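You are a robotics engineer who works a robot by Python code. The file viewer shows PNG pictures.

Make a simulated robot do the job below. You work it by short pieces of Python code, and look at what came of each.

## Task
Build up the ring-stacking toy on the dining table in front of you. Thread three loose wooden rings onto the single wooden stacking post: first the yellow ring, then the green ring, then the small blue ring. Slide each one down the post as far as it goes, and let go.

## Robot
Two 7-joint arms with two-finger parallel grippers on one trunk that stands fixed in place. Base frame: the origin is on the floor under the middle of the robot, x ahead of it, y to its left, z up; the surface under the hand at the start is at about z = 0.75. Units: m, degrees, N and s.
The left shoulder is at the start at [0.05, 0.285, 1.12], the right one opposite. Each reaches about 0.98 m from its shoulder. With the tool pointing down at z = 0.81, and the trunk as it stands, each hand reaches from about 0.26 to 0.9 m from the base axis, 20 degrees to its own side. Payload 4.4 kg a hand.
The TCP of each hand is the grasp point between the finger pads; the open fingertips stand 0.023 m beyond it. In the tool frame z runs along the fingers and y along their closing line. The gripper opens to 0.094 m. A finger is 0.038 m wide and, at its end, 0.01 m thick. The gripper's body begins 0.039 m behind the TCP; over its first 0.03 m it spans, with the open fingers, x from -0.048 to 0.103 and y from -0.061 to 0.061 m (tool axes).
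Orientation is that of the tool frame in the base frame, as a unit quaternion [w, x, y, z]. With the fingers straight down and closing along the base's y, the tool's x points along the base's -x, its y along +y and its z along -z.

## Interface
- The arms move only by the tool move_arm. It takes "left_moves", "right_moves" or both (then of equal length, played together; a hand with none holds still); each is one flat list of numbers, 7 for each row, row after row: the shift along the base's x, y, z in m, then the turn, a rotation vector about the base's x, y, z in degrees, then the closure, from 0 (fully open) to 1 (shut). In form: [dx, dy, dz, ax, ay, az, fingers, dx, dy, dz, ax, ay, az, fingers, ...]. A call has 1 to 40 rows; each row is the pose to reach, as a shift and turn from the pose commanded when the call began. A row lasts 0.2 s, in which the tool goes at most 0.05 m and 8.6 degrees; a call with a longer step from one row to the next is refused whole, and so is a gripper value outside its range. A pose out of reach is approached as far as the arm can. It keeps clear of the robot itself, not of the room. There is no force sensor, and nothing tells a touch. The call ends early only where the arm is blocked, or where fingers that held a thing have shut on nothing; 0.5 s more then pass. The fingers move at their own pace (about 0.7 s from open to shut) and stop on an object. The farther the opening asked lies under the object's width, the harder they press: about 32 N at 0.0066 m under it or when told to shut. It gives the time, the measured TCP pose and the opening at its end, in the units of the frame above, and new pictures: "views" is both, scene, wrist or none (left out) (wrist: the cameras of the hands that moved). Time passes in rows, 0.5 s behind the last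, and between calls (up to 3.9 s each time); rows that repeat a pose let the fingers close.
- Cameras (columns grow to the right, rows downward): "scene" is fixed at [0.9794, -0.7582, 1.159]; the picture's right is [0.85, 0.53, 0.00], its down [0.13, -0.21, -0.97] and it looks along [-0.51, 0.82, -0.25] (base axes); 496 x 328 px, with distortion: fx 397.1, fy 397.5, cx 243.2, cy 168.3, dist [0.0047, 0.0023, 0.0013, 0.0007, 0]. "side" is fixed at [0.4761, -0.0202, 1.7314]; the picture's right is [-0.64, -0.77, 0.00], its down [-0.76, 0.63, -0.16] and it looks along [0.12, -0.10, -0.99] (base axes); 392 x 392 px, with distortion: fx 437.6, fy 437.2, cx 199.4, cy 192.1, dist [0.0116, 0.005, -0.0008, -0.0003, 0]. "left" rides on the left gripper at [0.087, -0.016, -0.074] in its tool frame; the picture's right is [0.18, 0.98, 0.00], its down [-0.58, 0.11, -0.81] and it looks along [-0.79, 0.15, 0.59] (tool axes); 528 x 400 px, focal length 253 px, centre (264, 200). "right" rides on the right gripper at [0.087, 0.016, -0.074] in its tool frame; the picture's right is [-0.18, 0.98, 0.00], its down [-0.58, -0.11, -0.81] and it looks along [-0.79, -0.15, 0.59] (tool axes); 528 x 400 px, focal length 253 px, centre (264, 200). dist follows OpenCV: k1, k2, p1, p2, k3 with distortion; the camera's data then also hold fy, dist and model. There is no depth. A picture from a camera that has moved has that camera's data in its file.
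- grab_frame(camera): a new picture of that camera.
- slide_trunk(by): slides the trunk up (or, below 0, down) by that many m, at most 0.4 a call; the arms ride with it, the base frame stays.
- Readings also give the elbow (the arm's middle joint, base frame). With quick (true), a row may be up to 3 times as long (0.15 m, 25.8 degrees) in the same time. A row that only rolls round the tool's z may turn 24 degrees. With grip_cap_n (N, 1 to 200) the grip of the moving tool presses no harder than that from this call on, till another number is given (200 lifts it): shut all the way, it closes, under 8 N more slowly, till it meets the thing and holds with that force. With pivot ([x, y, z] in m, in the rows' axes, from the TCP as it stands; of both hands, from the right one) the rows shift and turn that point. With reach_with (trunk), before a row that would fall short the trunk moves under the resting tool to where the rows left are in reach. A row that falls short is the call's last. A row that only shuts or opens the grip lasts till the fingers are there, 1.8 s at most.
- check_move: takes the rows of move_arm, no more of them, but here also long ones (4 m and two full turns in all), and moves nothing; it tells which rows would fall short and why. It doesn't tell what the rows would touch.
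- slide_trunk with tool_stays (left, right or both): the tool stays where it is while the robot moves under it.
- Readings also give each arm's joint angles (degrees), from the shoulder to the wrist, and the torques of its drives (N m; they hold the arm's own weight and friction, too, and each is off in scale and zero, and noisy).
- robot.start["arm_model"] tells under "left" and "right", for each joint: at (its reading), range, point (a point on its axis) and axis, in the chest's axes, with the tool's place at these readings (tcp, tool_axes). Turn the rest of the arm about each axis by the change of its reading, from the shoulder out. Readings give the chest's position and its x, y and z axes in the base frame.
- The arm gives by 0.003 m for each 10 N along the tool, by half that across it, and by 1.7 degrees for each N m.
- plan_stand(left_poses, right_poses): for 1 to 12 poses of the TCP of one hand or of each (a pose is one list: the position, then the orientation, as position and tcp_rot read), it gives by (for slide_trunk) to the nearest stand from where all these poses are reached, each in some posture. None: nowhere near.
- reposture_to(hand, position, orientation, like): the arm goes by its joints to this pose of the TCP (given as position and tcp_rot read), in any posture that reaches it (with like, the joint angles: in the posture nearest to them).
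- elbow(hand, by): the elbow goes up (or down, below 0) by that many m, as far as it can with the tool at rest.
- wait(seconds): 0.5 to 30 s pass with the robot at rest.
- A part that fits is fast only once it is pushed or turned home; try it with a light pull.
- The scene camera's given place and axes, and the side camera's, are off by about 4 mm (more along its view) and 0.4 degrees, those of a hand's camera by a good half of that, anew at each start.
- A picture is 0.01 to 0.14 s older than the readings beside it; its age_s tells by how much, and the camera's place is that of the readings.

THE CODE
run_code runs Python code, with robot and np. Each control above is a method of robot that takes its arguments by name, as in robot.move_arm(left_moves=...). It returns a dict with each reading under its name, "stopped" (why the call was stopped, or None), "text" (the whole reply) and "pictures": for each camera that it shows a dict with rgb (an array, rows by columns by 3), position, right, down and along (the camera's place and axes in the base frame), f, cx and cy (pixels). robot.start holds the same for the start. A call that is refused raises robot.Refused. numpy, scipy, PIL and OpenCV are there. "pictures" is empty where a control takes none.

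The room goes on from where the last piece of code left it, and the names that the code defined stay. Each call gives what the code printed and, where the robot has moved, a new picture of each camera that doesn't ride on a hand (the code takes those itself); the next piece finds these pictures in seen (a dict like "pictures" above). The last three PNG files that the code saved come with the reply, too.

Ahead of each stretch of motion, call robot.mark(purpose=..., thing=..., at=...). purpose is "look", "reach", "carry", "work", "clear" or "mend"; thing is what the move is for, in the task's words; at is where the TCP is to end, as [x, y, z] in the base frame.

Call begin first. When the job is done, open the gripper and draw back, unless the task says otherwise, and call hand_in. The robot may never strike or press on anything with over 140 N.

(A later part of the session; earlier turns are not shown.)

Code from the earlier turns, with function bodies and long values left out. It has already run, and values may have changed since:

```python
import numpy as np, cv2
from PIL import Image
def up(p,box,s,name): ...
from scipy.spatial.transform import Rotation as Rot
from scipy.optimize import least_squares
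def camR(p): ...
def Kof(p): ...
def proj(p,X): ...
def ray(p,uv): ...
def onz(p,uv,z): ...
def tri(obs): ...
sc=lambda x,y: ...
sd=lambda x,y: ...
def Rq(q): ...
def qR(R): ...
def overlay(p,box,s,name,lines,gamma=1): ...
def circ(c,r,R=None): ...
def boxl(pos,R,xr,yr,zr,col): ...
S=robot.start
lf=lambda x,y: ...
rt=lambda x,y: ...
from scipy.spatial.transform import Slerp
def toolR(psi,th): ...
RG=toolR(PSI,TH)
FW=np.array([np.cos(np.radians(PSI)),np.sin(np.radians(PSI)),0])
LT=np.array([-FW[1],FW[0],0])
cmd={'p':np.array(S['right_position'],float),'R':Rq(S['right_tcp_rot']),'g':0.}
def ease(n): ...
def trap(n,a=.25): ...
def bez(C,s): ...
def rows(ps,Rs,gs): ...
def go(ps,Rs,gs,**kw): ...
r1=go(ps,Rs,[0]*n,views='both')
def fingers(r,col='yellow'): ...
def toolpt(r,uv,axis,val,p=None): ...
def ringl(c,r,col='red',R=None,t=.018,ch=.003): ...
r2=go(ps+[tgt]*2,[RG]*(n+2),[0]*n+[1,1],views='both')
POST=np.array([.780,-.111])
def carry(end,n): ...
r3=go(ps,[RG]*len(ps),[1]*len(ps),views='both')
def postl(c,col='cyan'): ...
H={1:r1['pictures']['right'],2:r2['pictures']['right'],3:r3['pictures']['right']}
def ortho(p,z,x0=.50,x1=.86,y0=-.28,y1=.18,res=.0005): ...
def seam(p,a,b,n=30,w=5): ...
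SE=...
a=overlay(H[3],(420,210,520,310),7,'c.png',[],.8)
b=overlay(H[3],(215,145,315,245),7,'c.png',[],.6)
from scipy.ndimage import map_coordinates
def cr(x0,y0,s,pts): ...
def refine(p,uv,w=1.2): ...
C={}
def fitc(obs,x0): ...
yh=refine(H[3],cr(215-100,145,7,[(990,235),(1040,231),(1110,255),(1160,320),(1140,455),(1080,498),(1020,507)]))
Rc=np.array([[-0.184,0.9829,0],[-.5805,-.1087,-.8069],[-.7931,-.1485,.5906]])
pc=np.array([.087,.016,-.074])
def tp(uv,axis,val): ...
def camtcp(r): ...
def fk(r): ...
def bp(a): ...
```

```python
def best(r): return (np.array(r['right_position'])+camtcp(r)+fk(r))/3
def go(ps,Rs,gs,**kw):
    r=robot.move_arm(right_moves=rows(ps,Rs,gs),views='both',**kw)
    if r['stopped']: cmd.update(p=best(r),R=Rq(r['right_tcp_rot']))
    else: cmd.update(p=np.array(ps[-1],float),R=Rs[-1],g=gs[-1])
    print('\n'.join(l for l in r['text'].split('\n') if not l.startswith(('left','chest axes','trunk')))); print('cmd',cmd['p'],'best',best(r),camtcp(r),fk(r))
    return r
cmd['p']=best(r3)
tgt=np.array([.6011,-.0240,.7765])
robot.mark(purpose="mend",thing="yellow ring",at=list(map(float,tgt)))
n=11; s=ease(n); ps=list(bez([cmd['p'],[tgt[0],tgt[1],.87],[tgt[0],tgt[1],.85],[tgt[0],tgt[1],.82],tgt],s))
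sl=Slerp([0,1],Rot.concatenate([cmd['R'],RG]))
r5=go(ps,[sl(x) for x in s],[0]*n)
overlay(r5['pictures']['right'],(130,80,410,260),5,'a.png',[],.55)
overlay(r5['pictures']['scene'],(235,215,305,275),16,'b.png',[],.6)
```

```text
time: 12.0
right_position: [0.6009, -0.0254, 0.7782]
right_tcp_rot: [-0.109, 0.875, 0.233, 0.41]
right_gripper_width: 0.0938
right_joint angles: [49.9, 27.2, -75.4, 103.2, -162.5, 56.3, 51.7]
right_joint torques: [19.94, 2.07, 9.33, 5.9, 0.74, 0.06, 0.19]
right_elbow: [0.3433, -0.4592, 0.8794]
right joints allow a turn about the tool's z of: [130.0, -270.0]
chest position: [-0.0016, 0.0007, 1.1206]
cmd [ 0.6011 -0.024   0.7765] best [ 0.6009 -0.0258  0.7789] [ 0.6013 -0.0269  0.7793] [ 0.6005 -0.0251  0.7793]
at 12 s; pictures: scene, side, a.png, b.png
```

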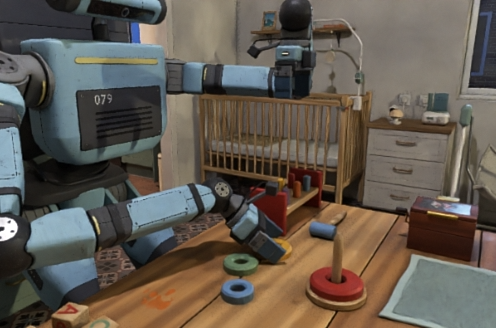

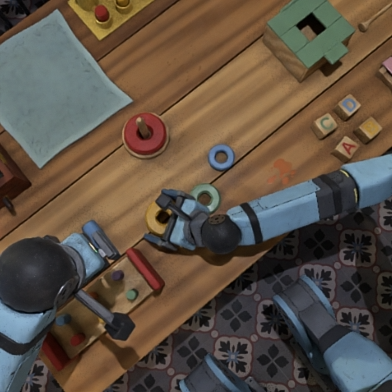

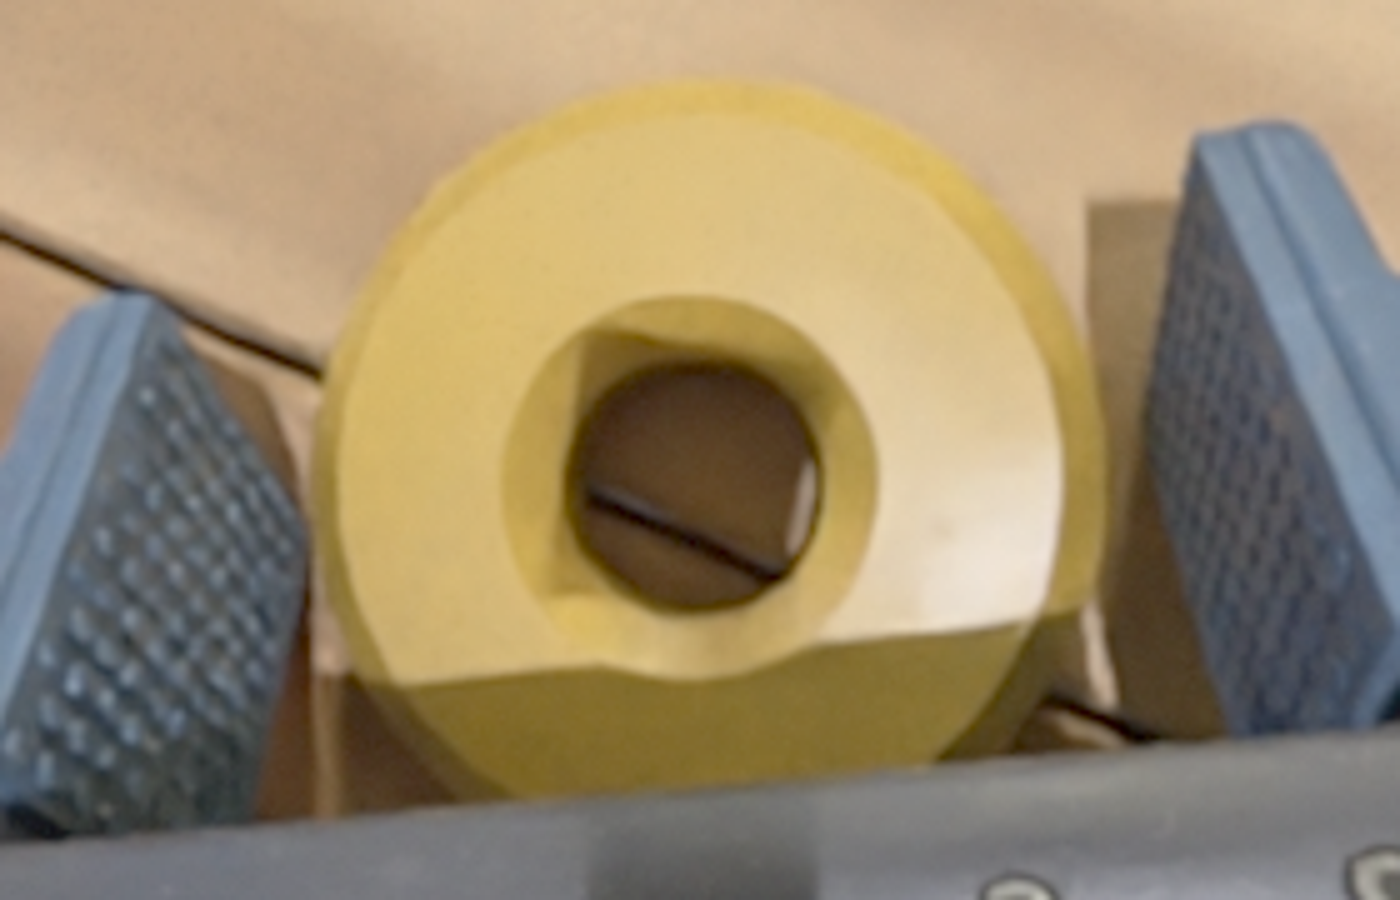

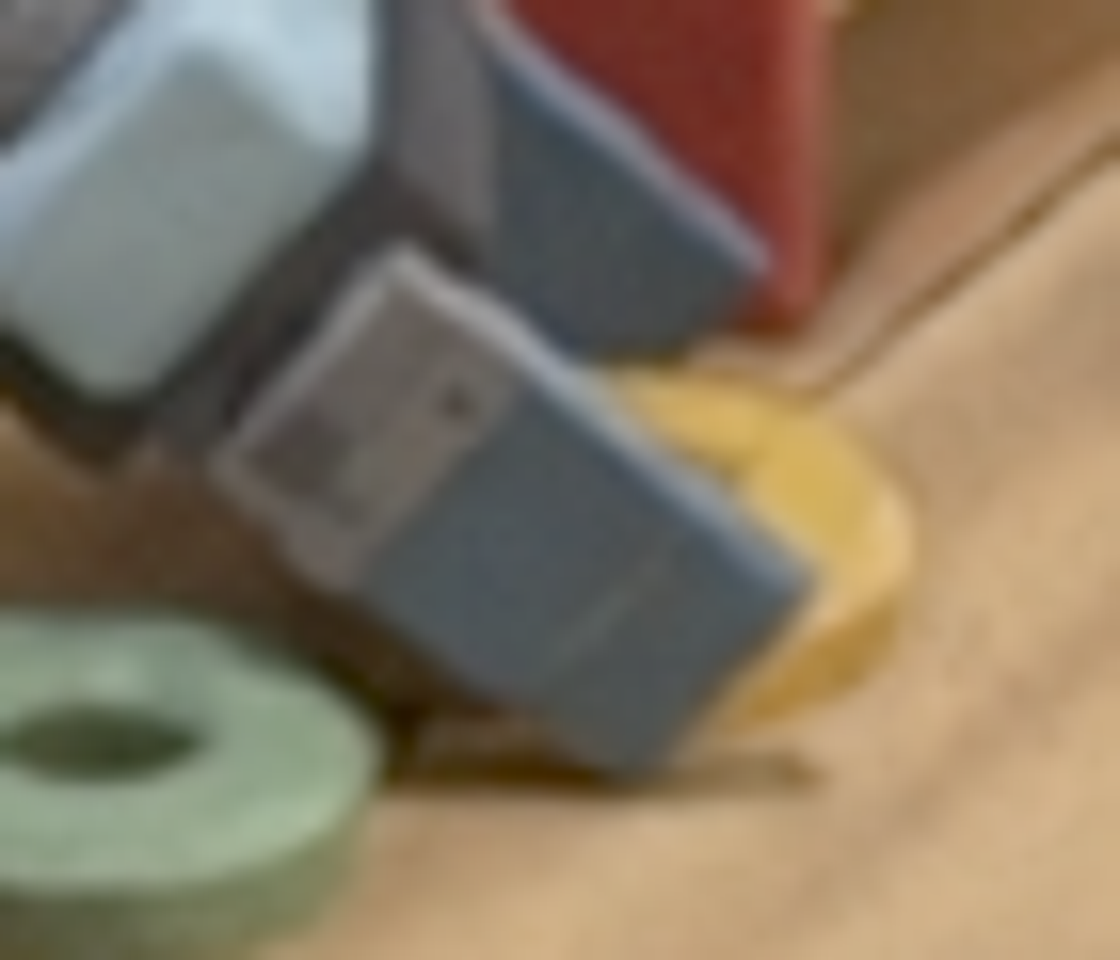

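```python
g=np.array([.6011,-.0240,.779])+.0015*FW
r6=go([g,g],[RG]*2,[0,1],grip_cap_n=15)
overlay(r6['pictures']['right'],(130,80,410,260),5,'a.png',[],.55)
ps=[g+[0,0,.012*x] for x in ease(3)]
r7=go(ps+[ps[-1]]*2,[RG]*5,[1]*5)
overlay(r7['pictures']['right'],(130,80,410,260),5,'b.png',[],.55)
overlay(r7['pictures']['scene'],(235,210,305,270),16,'c.png',[],.6)
```

```text
time: 13.3
right_position: [0.6032, -0.024, 0.7793]
right_tcp_rot: [-0.11, 0.875, 0.234, 0.409]
right_gripper_width: 0.0841
right_joint angles: [50.0, 27.0, -75.4, 103.0, -162.3, 56.3, 51.5]
right_joint torques: [23.42, 2.29, 13.92, 8.25, -0.6, -0.28, 0.27]
right_elbow: [0.347, -0.4577, 0.8788]
right joints allow a turn about the tool's z of: [140.0, -270.0]
chest position: [-0.0011, 0.0008, 1.1205]
cmd [ 0.6024 -0.0232  0.779 ] best [ 0.6027 -0.0244  0.7797] [ 0.6031 -0.0255  0.7803] [ 0.6017 -0.0236  0.7795]
time: 14.4
right_position: [0.6028, -0.0232, 0.7914]
right_tcp_rot: [-0.11, 0.875, 0.234, 0.409]
right_gripper_width: 0.0841
right_joint angles: [50.8, 27.1, -74.9, 104.0, -161.2, 57.5, 51.1]
right_joint torques: [24.87, 0.23, 14.86, 8.72, -0.54, -0.46, 0.38]
right_elbow: [0.3492, -0.4588, 0.8814]
right joints allow a turn about the tool's z of: [140.0, -280.0]
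chest position: [-0.001, 0.0008, 1.1205]
cmd [ 0.6024 -0.0232  0.791 ] best [ 0.6028 -0.0232  0.7921] [ 0.6038 -0.0234  0.7923] [ 0.6018 -0.0231  0.7925]
at 14 s; pictures: scene, side, a.png, b.png, c.png
```

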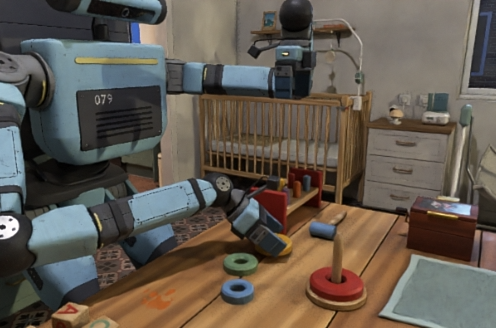

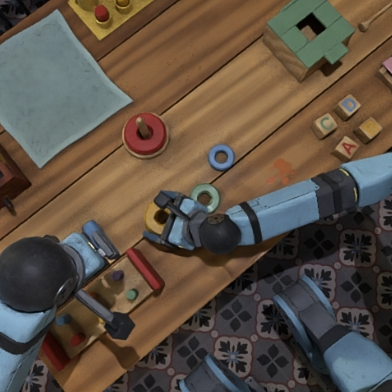

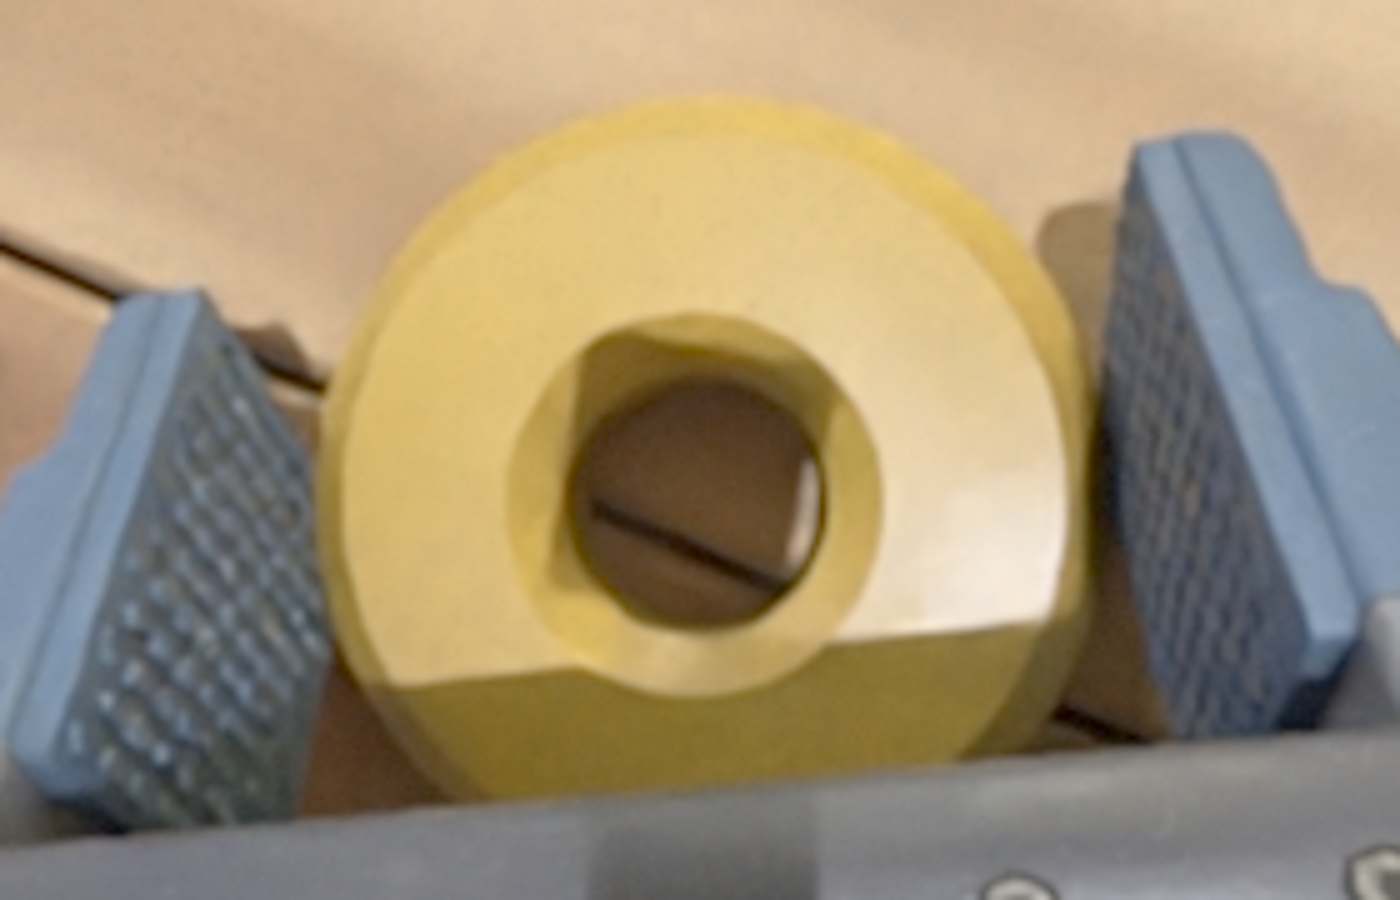

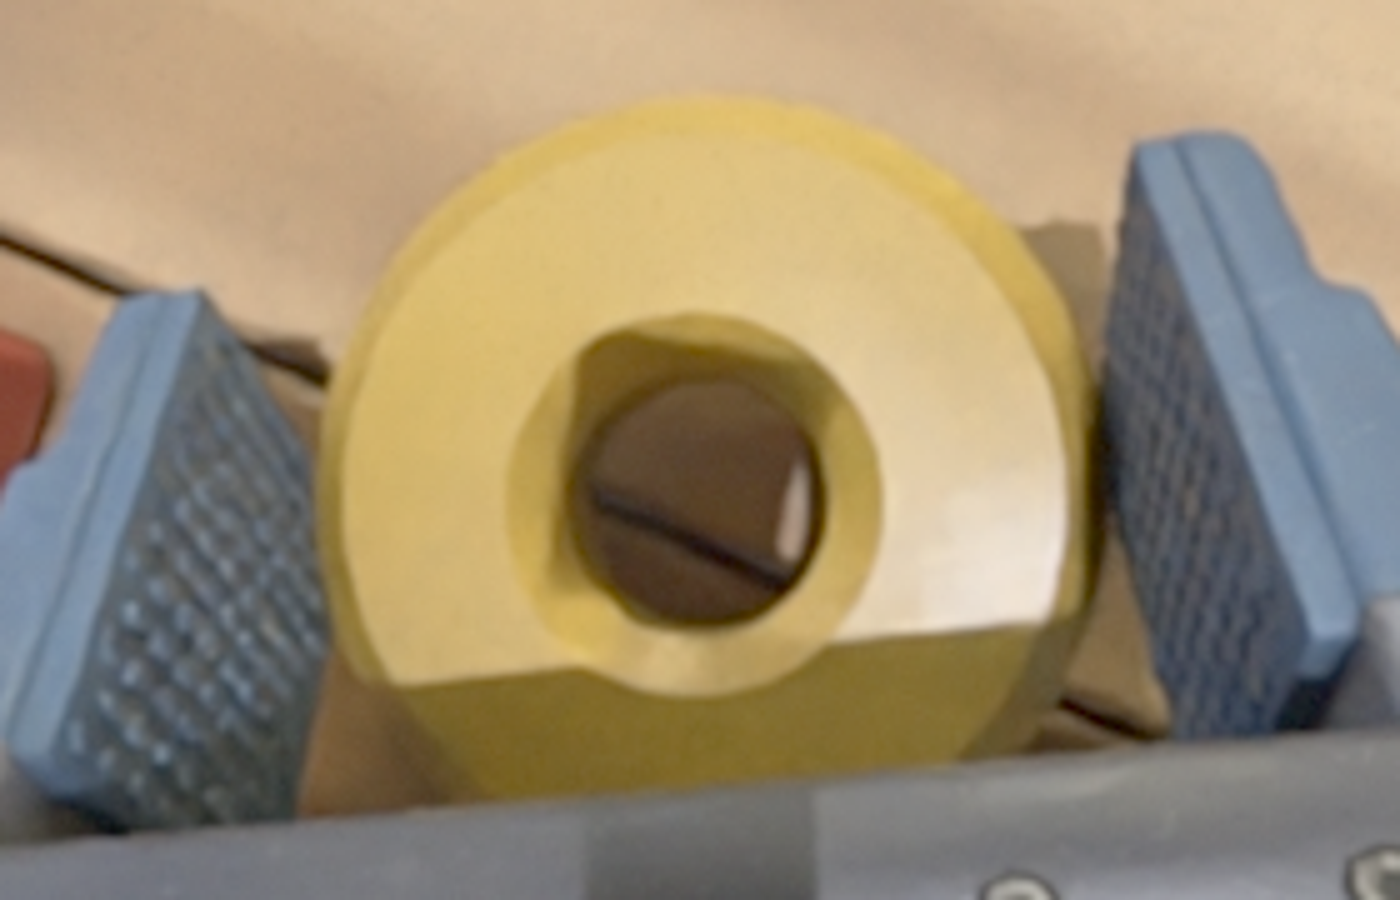

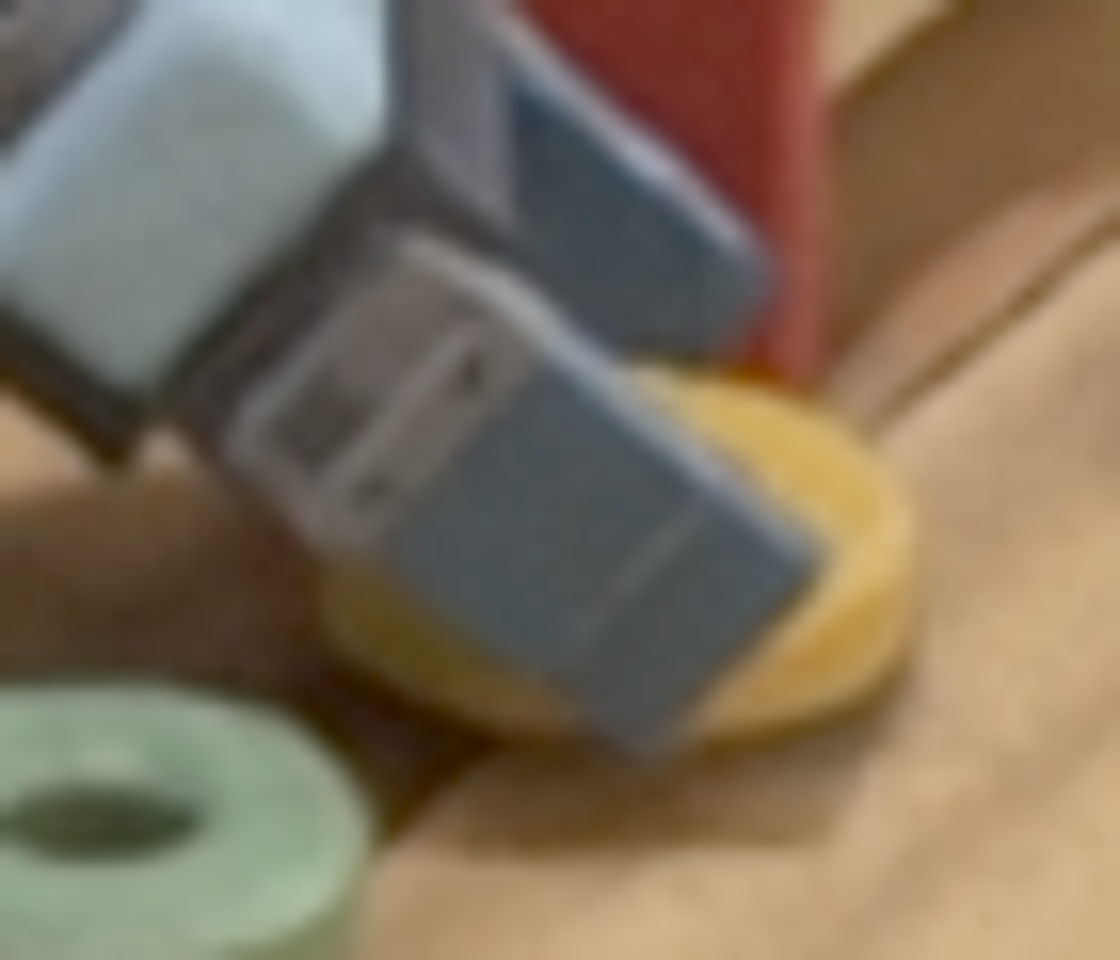

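```python
def carry(end,n):
    s0=cmd['p'].copy(); d=end-s0
    C=[s0,[s0[0],s0[1],.85],[s0[0],s0[1],.915],[s0[0]+.45*d[0],s0[1]+.45*d[1],end[2]+.035],[s0[0]+.93*d[0],s0[1]+.93*d[1],end[2]+.025],end]
    ps=list(bez(C,trap(n,.35)))
    for p in ps:
        if np.linalg.norm(p[:2]-POST)<.08: assert p[2]>.913,p
    return ps
end=np.array([.7778,-.112,.916])
ps=carry(end,15)
robot.mark(purpose="carry",thing="yellow ring",at=[.7778,-.112,.811])
r8=go(ps,[RG]*len(ps),[1]*len(ps))
overlay(r8['pictures']['right'],(130,80,410,260),5,'a.png',[],.7)
overlay(r8['pictures']['scene'],(270,150,390,320),6,'b.png',[],.7)
```

```text
time: 17.9
right_position: [0.7779, -0.1116, 0.9165]
right_tcp_rot: [-0.11, 0.875, 0.234, 0.41]
right_gripper_width: 0.0841
right_joint angles: [66.7, 28.4, -68.5, 83.8, -131.6, 50.5, 26.5]
right_joint torques: [31.42, 1.91, 15.28, 6.22, -0.08, -0.56, 0.34]
right_elbow: [0.4031, -0.4668, 0.9797]
right joints allow a turn about the tool's z of: [190.0, -270.0]
chest position: [-0.001, 0.0008, 1.1205]
cmd [ 0.7778 -0.112   0.916 ] best [ 0.777  -0.1124  0.9162] [ 0.777  -0.1139  0.9163] [ 0.7762 -0.1117  0.9158]
at 18 s; pictures: scene, side, a.png, b.png
```

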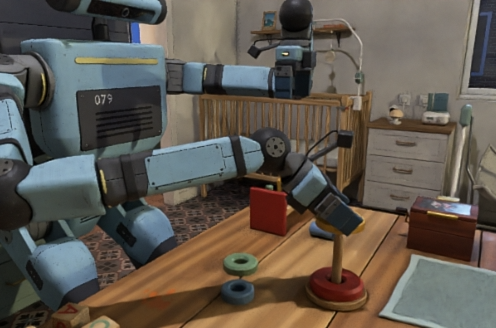

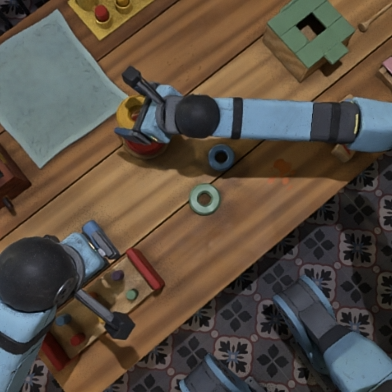

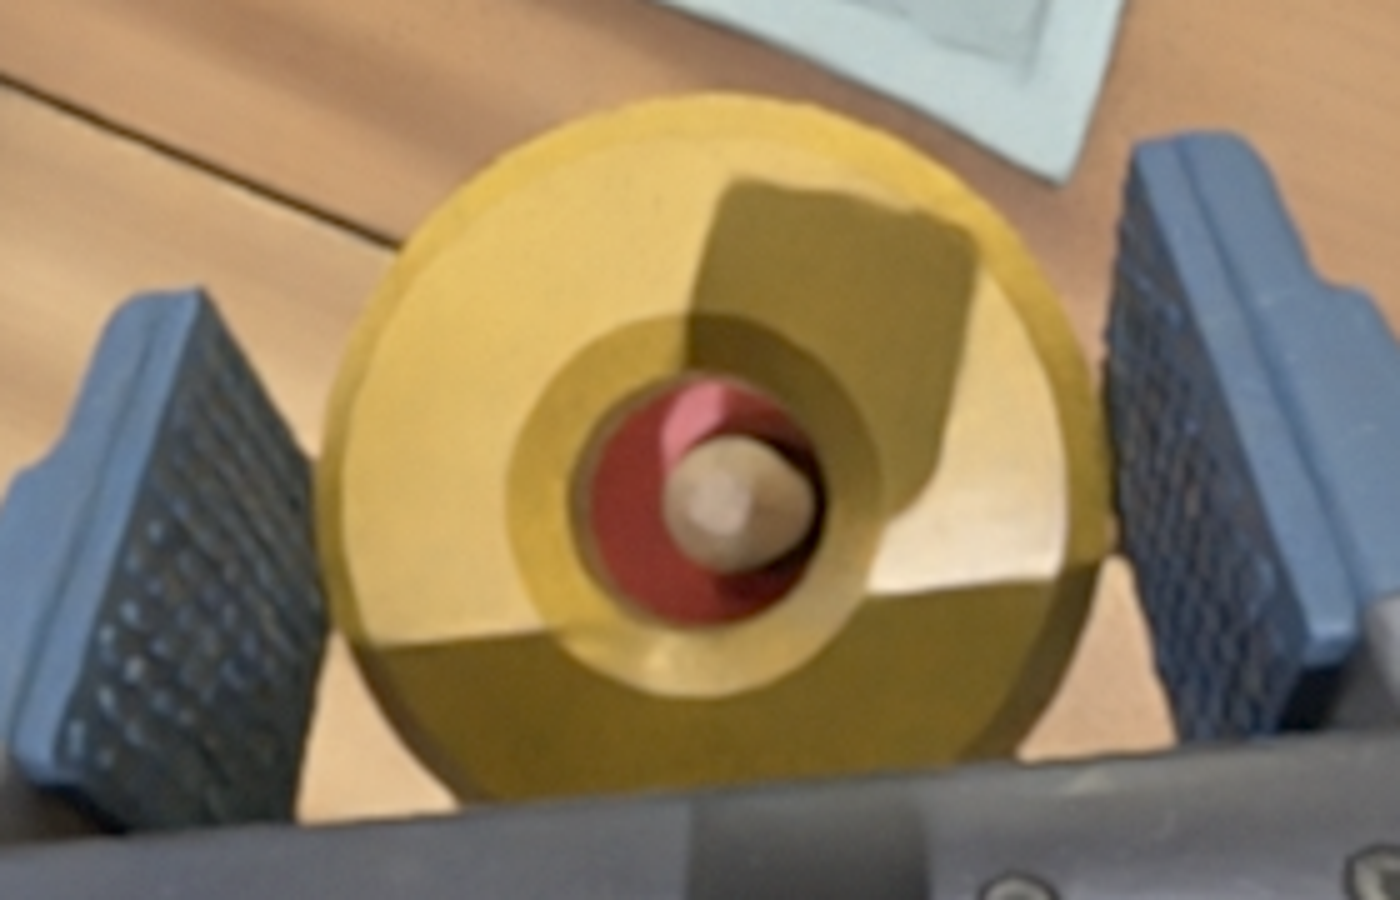

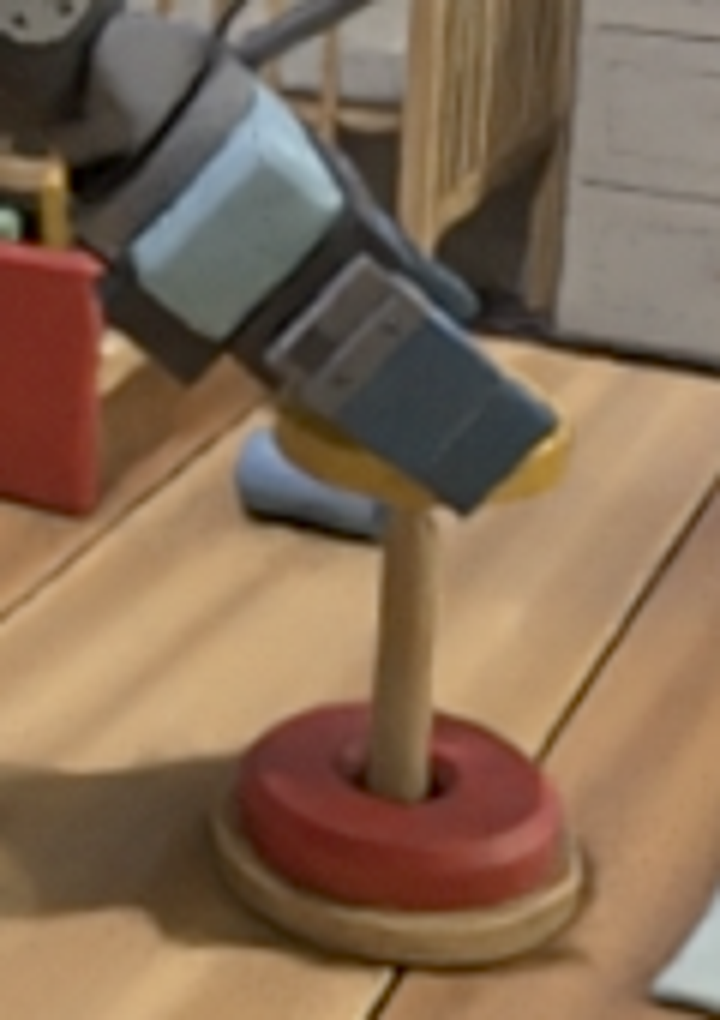

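```python
def align(r,tip,hole):
    p=r['pictures']['right']; a,b=cr(130,80,5,[tip,hole]); T=onz(p,a,.872); Hh=onz(p,b,camtcp(r)[2]-.012); print('tip',T,'hole',Hh,'d',(T-Hh)[:2]); return (T-Hh)[:2]
d=align(r8,(718,500),(694,505)); assert np.linalg.norm(d)<.004
def down(d,z,n):
    s0=cmd['p'].copy(); e=np.array([s0[0]+d[0],s0[1]+d[1],z]); out=[]
    for x in trap(n,.35):
        zz=s0[2]+x*(z-s0[2]); k=min(1,(s0[2]-zz)/.008); out.append(np.r_[s0[:2]+k*d,zz])
    return out
ps=down(d,.8105,12)
r9=go(ps,[RG]*len(ps),[1]*len(ps))
overlay(r9['pictures']['right'],(130,80,410,260),5,'a.png',[],.7)
overlay(r9['pictures']['scene'],(280,210,390,320),9,'b.png',[],.7)
```

```text
tip [ 0.7789 -0.1122  0.872 ] hole [ 0.7785 -0.1134  0.9043] d [0.0004 0.0013]
time: 20.6
right_position: [0.7784, -0.1103, 0.8101]
right_tcp_rot: [-0.11, 0.875, 0.234, 0.41]
right_gripper_width: 0.0841
right_joint angles: [59.3, 26.1, -69.9, 77.9, -137.4, 42.1, 26.1]
right_joint torques: [29.26, 2.59, 14.09, 7.11, 0.22, -0.28, 0.09]
right_elbow: [0.3848, -0.454, 0.9282]
right joints allow a turn about the tool's z of: [190.0, -280.0]
chest position: [-0.0013, 0.0008, 1.1206]
cmd [ 0.7782 -0.1107  0.8105] best [ 0.7776 -0.1101  0.8111] [ 0.7779 -0.111   0.812 ] [ 0.7764 -0.109   0.8112]
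at 21 s; pictures: scene, side, a.png, b.png
```

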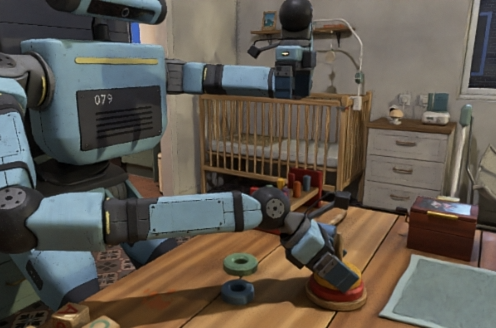

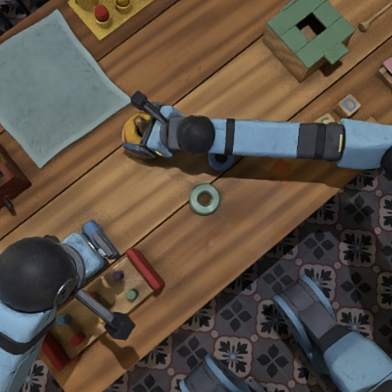

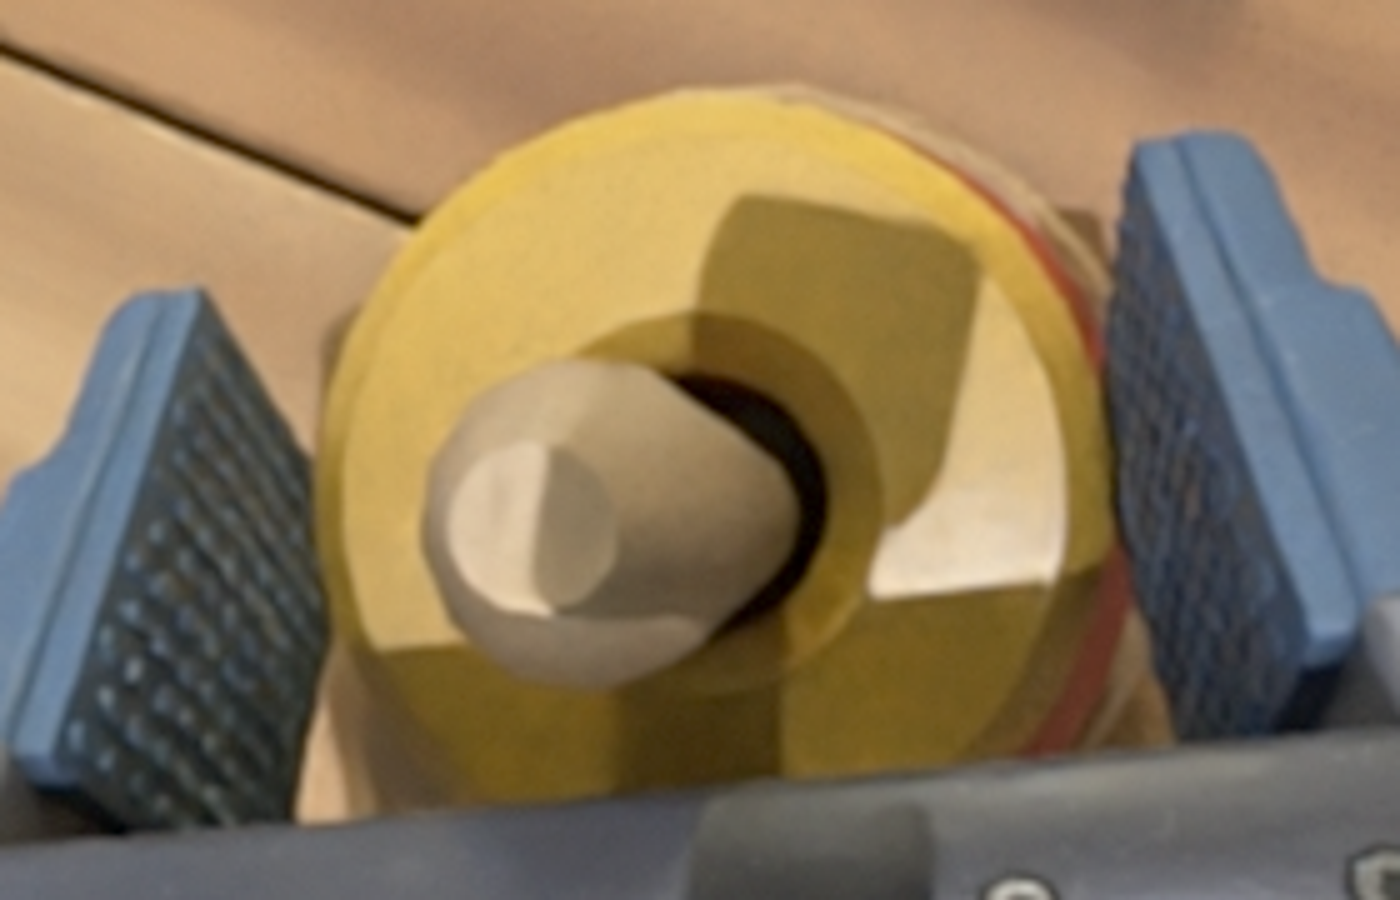

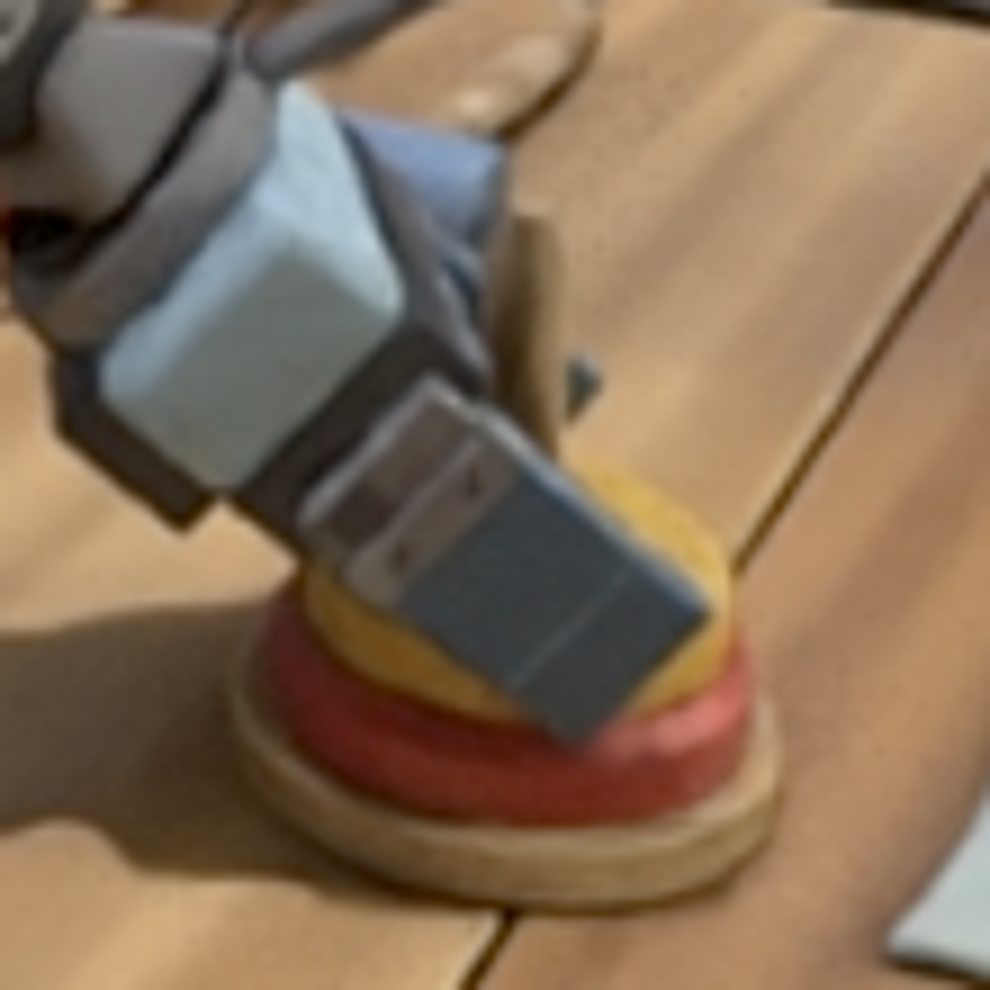

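```python
def fitxy(p,uv,z,x0):
    X=np.array([onz(p,u,z) for u in uv]); return least_squares(lambda x:np.linalg.norm(X[:,:2]-x[:2],axis=1)-x[2],x0).x
print('green',fitxy(H[2],cr(428,210,6,[(150,155),(260,178),(380,242),(470,350),(525,480),(515,620),(450,750),(330,850)]),.767,[.58,-.12,.03]))
print('blue',fitxy(H[3],cr(420,210,7,[(310,203),(410,235),(472,325),(430,435),(320,475),(215,425),(184,320),(220,235)]),.767,[.63,-.21,.02]))
G=np.array([.5795,-.1212,.75])
def leave(pre,n):
    s0=cmd['p'].copy(); b=-RG.apply([0,0,1.])
    return list(bez([s0,s0+.03*b,s0+.07*b,pre+[.01,0,.06],pre+[0,0,.035],pre],trap(n,.35)))
pre=G-.002*FW+[0,0,.060]
ps=leave(pre,13)
for p in ps: print(p,(p-cmd['p'])@FW,(p-cmd['p'])@LT)
robot.mark(purpose="clear",thing="yellow ring",at=list(map(float,cmd['p'])))
r10=go([cmd['p']],[RG],[0])
assert r10['right_gripper_width']>.092
robot.mark(purpose="reach",thing="green ring",at=[float(pre[0]),float(pre[1]),.779])
r11=go(ps,[RG]*len(ps),[0]*8+[.06]*5)
overlay(r11['pictures']['right'],(130,80,410,260),5,'a.png',[],.7)
overlay(r11['pictures']['scene'],(190,180,390,320),6,'b.png',[],.7)
```

```text
green [ 0.5792 -0.1224  0.0314]
blue [ 0.6288 -0.2103  0.0169]
[ 0.7762 -0.1119  0.8125] -0.00235312033084797 6.787429575376603e-06
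[ 0.7698 -0.1152  0.8182] -0.009556935561237864 0.0003413546037988096
[ 0.7577 -0.1196  0.8265] -0.02220622184951883 0.0025871351994526583
[ 0.7386 -0.1235  0.8356] -0.04064272014705362 0.008750479960689669
[ 0.713  -0.1259  0.8436] -0.06404995513823031 0.01942966400727685
[ 0.6857 -0.1268  0.8491] -0.08815934365213689 0.0323722355488962
[ 0.6579 -0.1265  0.8519] -0.11207350756505481 0.04646965065964871
[ 0.63   -0.1255  0.8516] -0.13570345129341005 0.06129012668048364
[ 0.6036 -0.124   0.8467] -0.15783652040739027 0.07580173549807434
[ 0.5854 -0.1227  0.8358] -0.17295000845611103 0.0859900934916138
[ 0.5787 -0.1223  0.8222] -0.1784963657834413 0.08974114396023718
[ 0.5778 -0.1222  0.8131] -0.17928546441706653 0.09025608098645858
[ 0.5778 -0.1222  0.81  ] -0.17931809922836434 0.09027587617072724
time: 21.2
right_position: [0.7782, -0.1103, 0.8101]
right_tcp_rot: [-0.11, 0.875, 0.234, 0.41]
right_gripper_width: 0.094
right_joint angles: [59.3, 26.1, -69.9, 77.9, -137.5, 42.0, 26.1]
right_joint torques: [27.94, 3.43, 13.59, 7.12, 0.01, -0.27, 0.43]
right_elbow: [0.3843, -0.4549, 0.9284]
right joints allow a turn about the tool's z of: [190.0, -280.0]
chest position: [-0.0013, 0.0008, 1.1205]
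cmd [ 0.7782 -0.1107  0.8105] best [ 0.7775 -0.11    0.8111] [ 0.7776 -0.1109  0.812 ] [ 0.7766 -0.1089  0.8113]
time: 24.2
right_position: [0.5789, -0.1218, 0.8113]
right_tcp_rot: [-0.108, 0.876, 0.235, 0.407]
right_gripper_width: 0.0899
right_joint angles: [47.6, 40.7, -70.2, 114.3, -156.4, 55.4, 47.0]
right_joint torques: [21.84, 5.6, 12.27, 7.76, -0.31, -0.47, 0.25]
right_elbow: [0.3003, -0.5447, 0.9004]
right joints allow a turn about the tool's z of: [170.0, -260.0]
chest position: [-0.0011, 0.0008, 1.1198]
cmd [ 0.5778 -0.1222  0.81  ] best [ 0.5781 -0.1221  0.811 ] [ 0.5782 -0.1235  0.8106] [ 0.5771 -0.1209  0.8111]
at 24 s; pictures: scene, side, a.png, b.png
```

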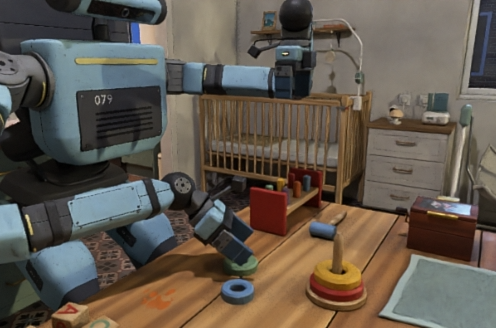

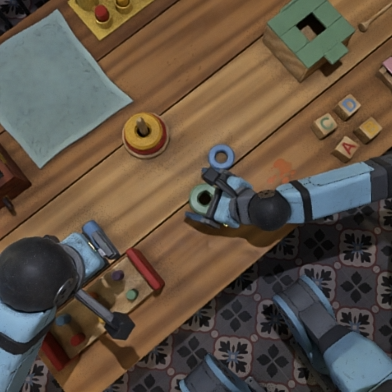

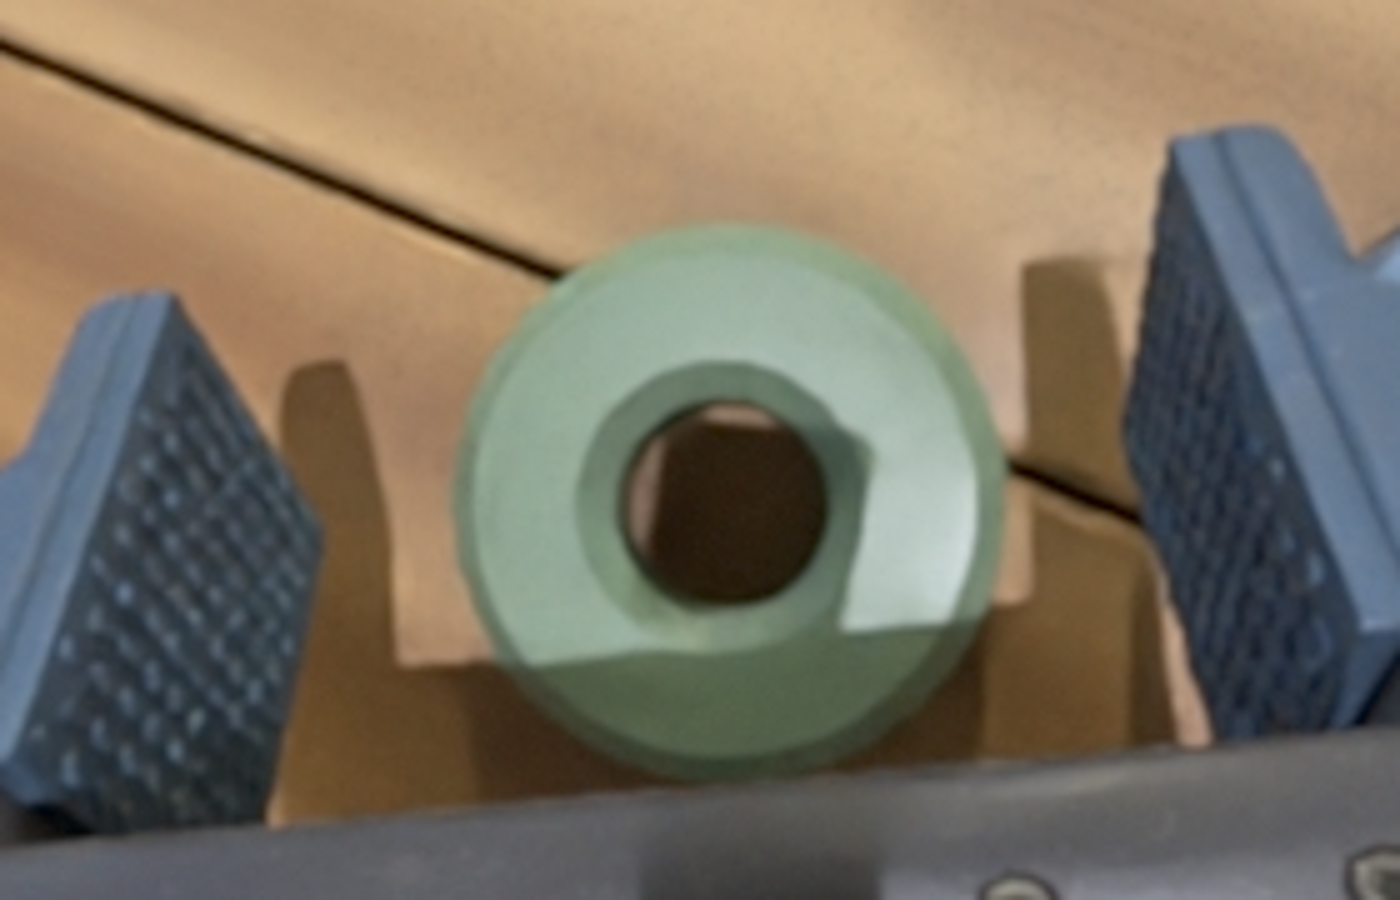

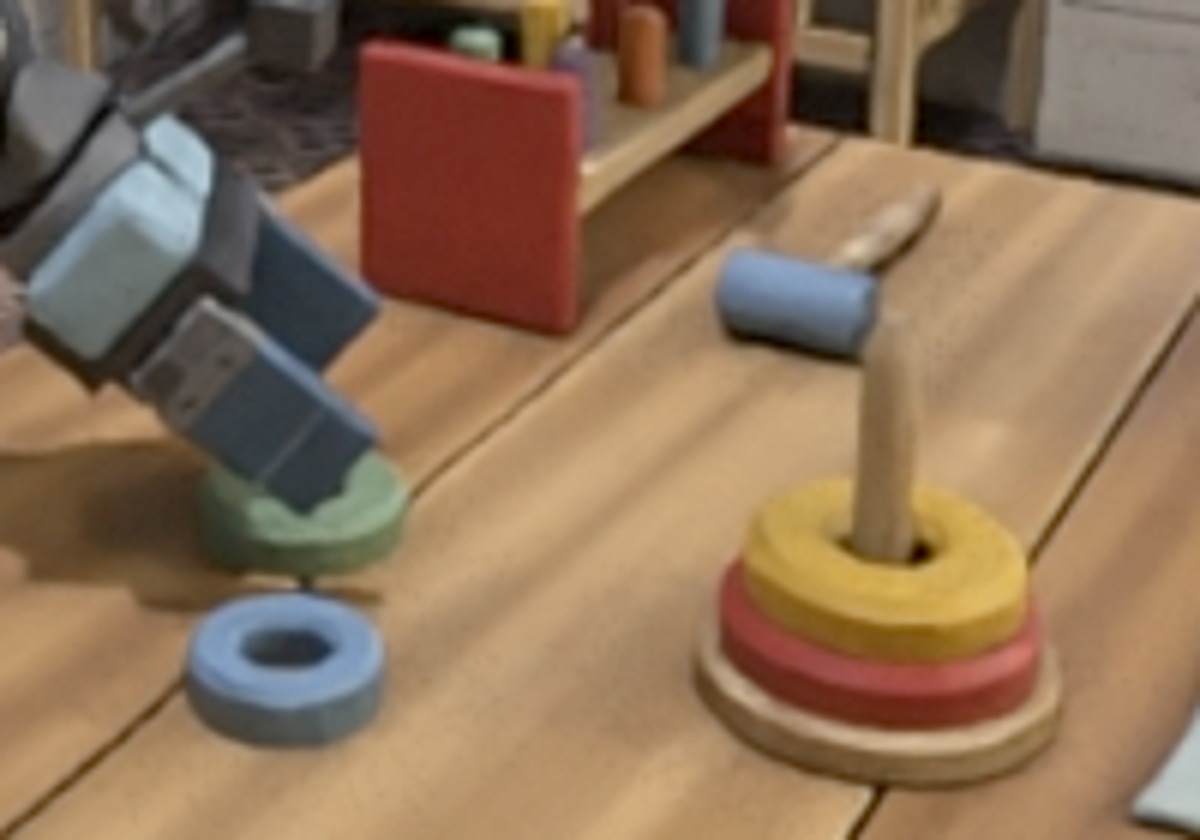

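```python
def grasp(r,hole,g0):
    Hh=onz(r['pictures']['right'],cr(130,80,5,[hole])[0],.768); d=(Hh-camtcp(r))[:2]-np.array([.0015,.0005]); print('ring',Hh,'d',d); assert np.linalg.norm(d)<.005
    ps=down(d,.7788,5)
    return go(ps+[ps[-1]]*2,[RG]*7,[g0]*6+[1],grip_cap_n=15)
r12=grasp(r11,(722,506),.06)
overlay(r12['pictures']['right'],(130,80,410,260),5,'a.png',[],.7)
overlay(r10['pictures']['right'],(130,80,410,260),5,'b.png',[],.7)
```

```text
ring [ 0.5793 -0.1229  0.768 ] d [-0.0004  0.0001]
time: 27.3
right_position: [0.5777, -0.1222, 0.7799]
right_tcp_rot: [-0.109, 0.875, 0.233, 0.41]
right_gripper_width: 0.0721
right_joint angles: [44.5, 40.1, -70.4, 111.9, -159.7, 52.4, 47.3]
right_joint torques: [18.06, 7.58, 11.58, 8.88, -0.1, -0.25, 0.48]
right_elbow: [0.2885, -0.5388, 0.8879]
right joints allow a turn about the tool's z of: [180.0, -240.0]
chest position: [-0.0014, 0.0009, 1.1198]
cmd [ 0.5774 -0.1221  0.7788] best [ 0.5772 -0.1219  0.7793] [ 0.5776 -0.1219  0.7788] [ 0.5763 -0.1215  0.7791]
at 27 s; pictures: scene, side, a.png, b.png
```

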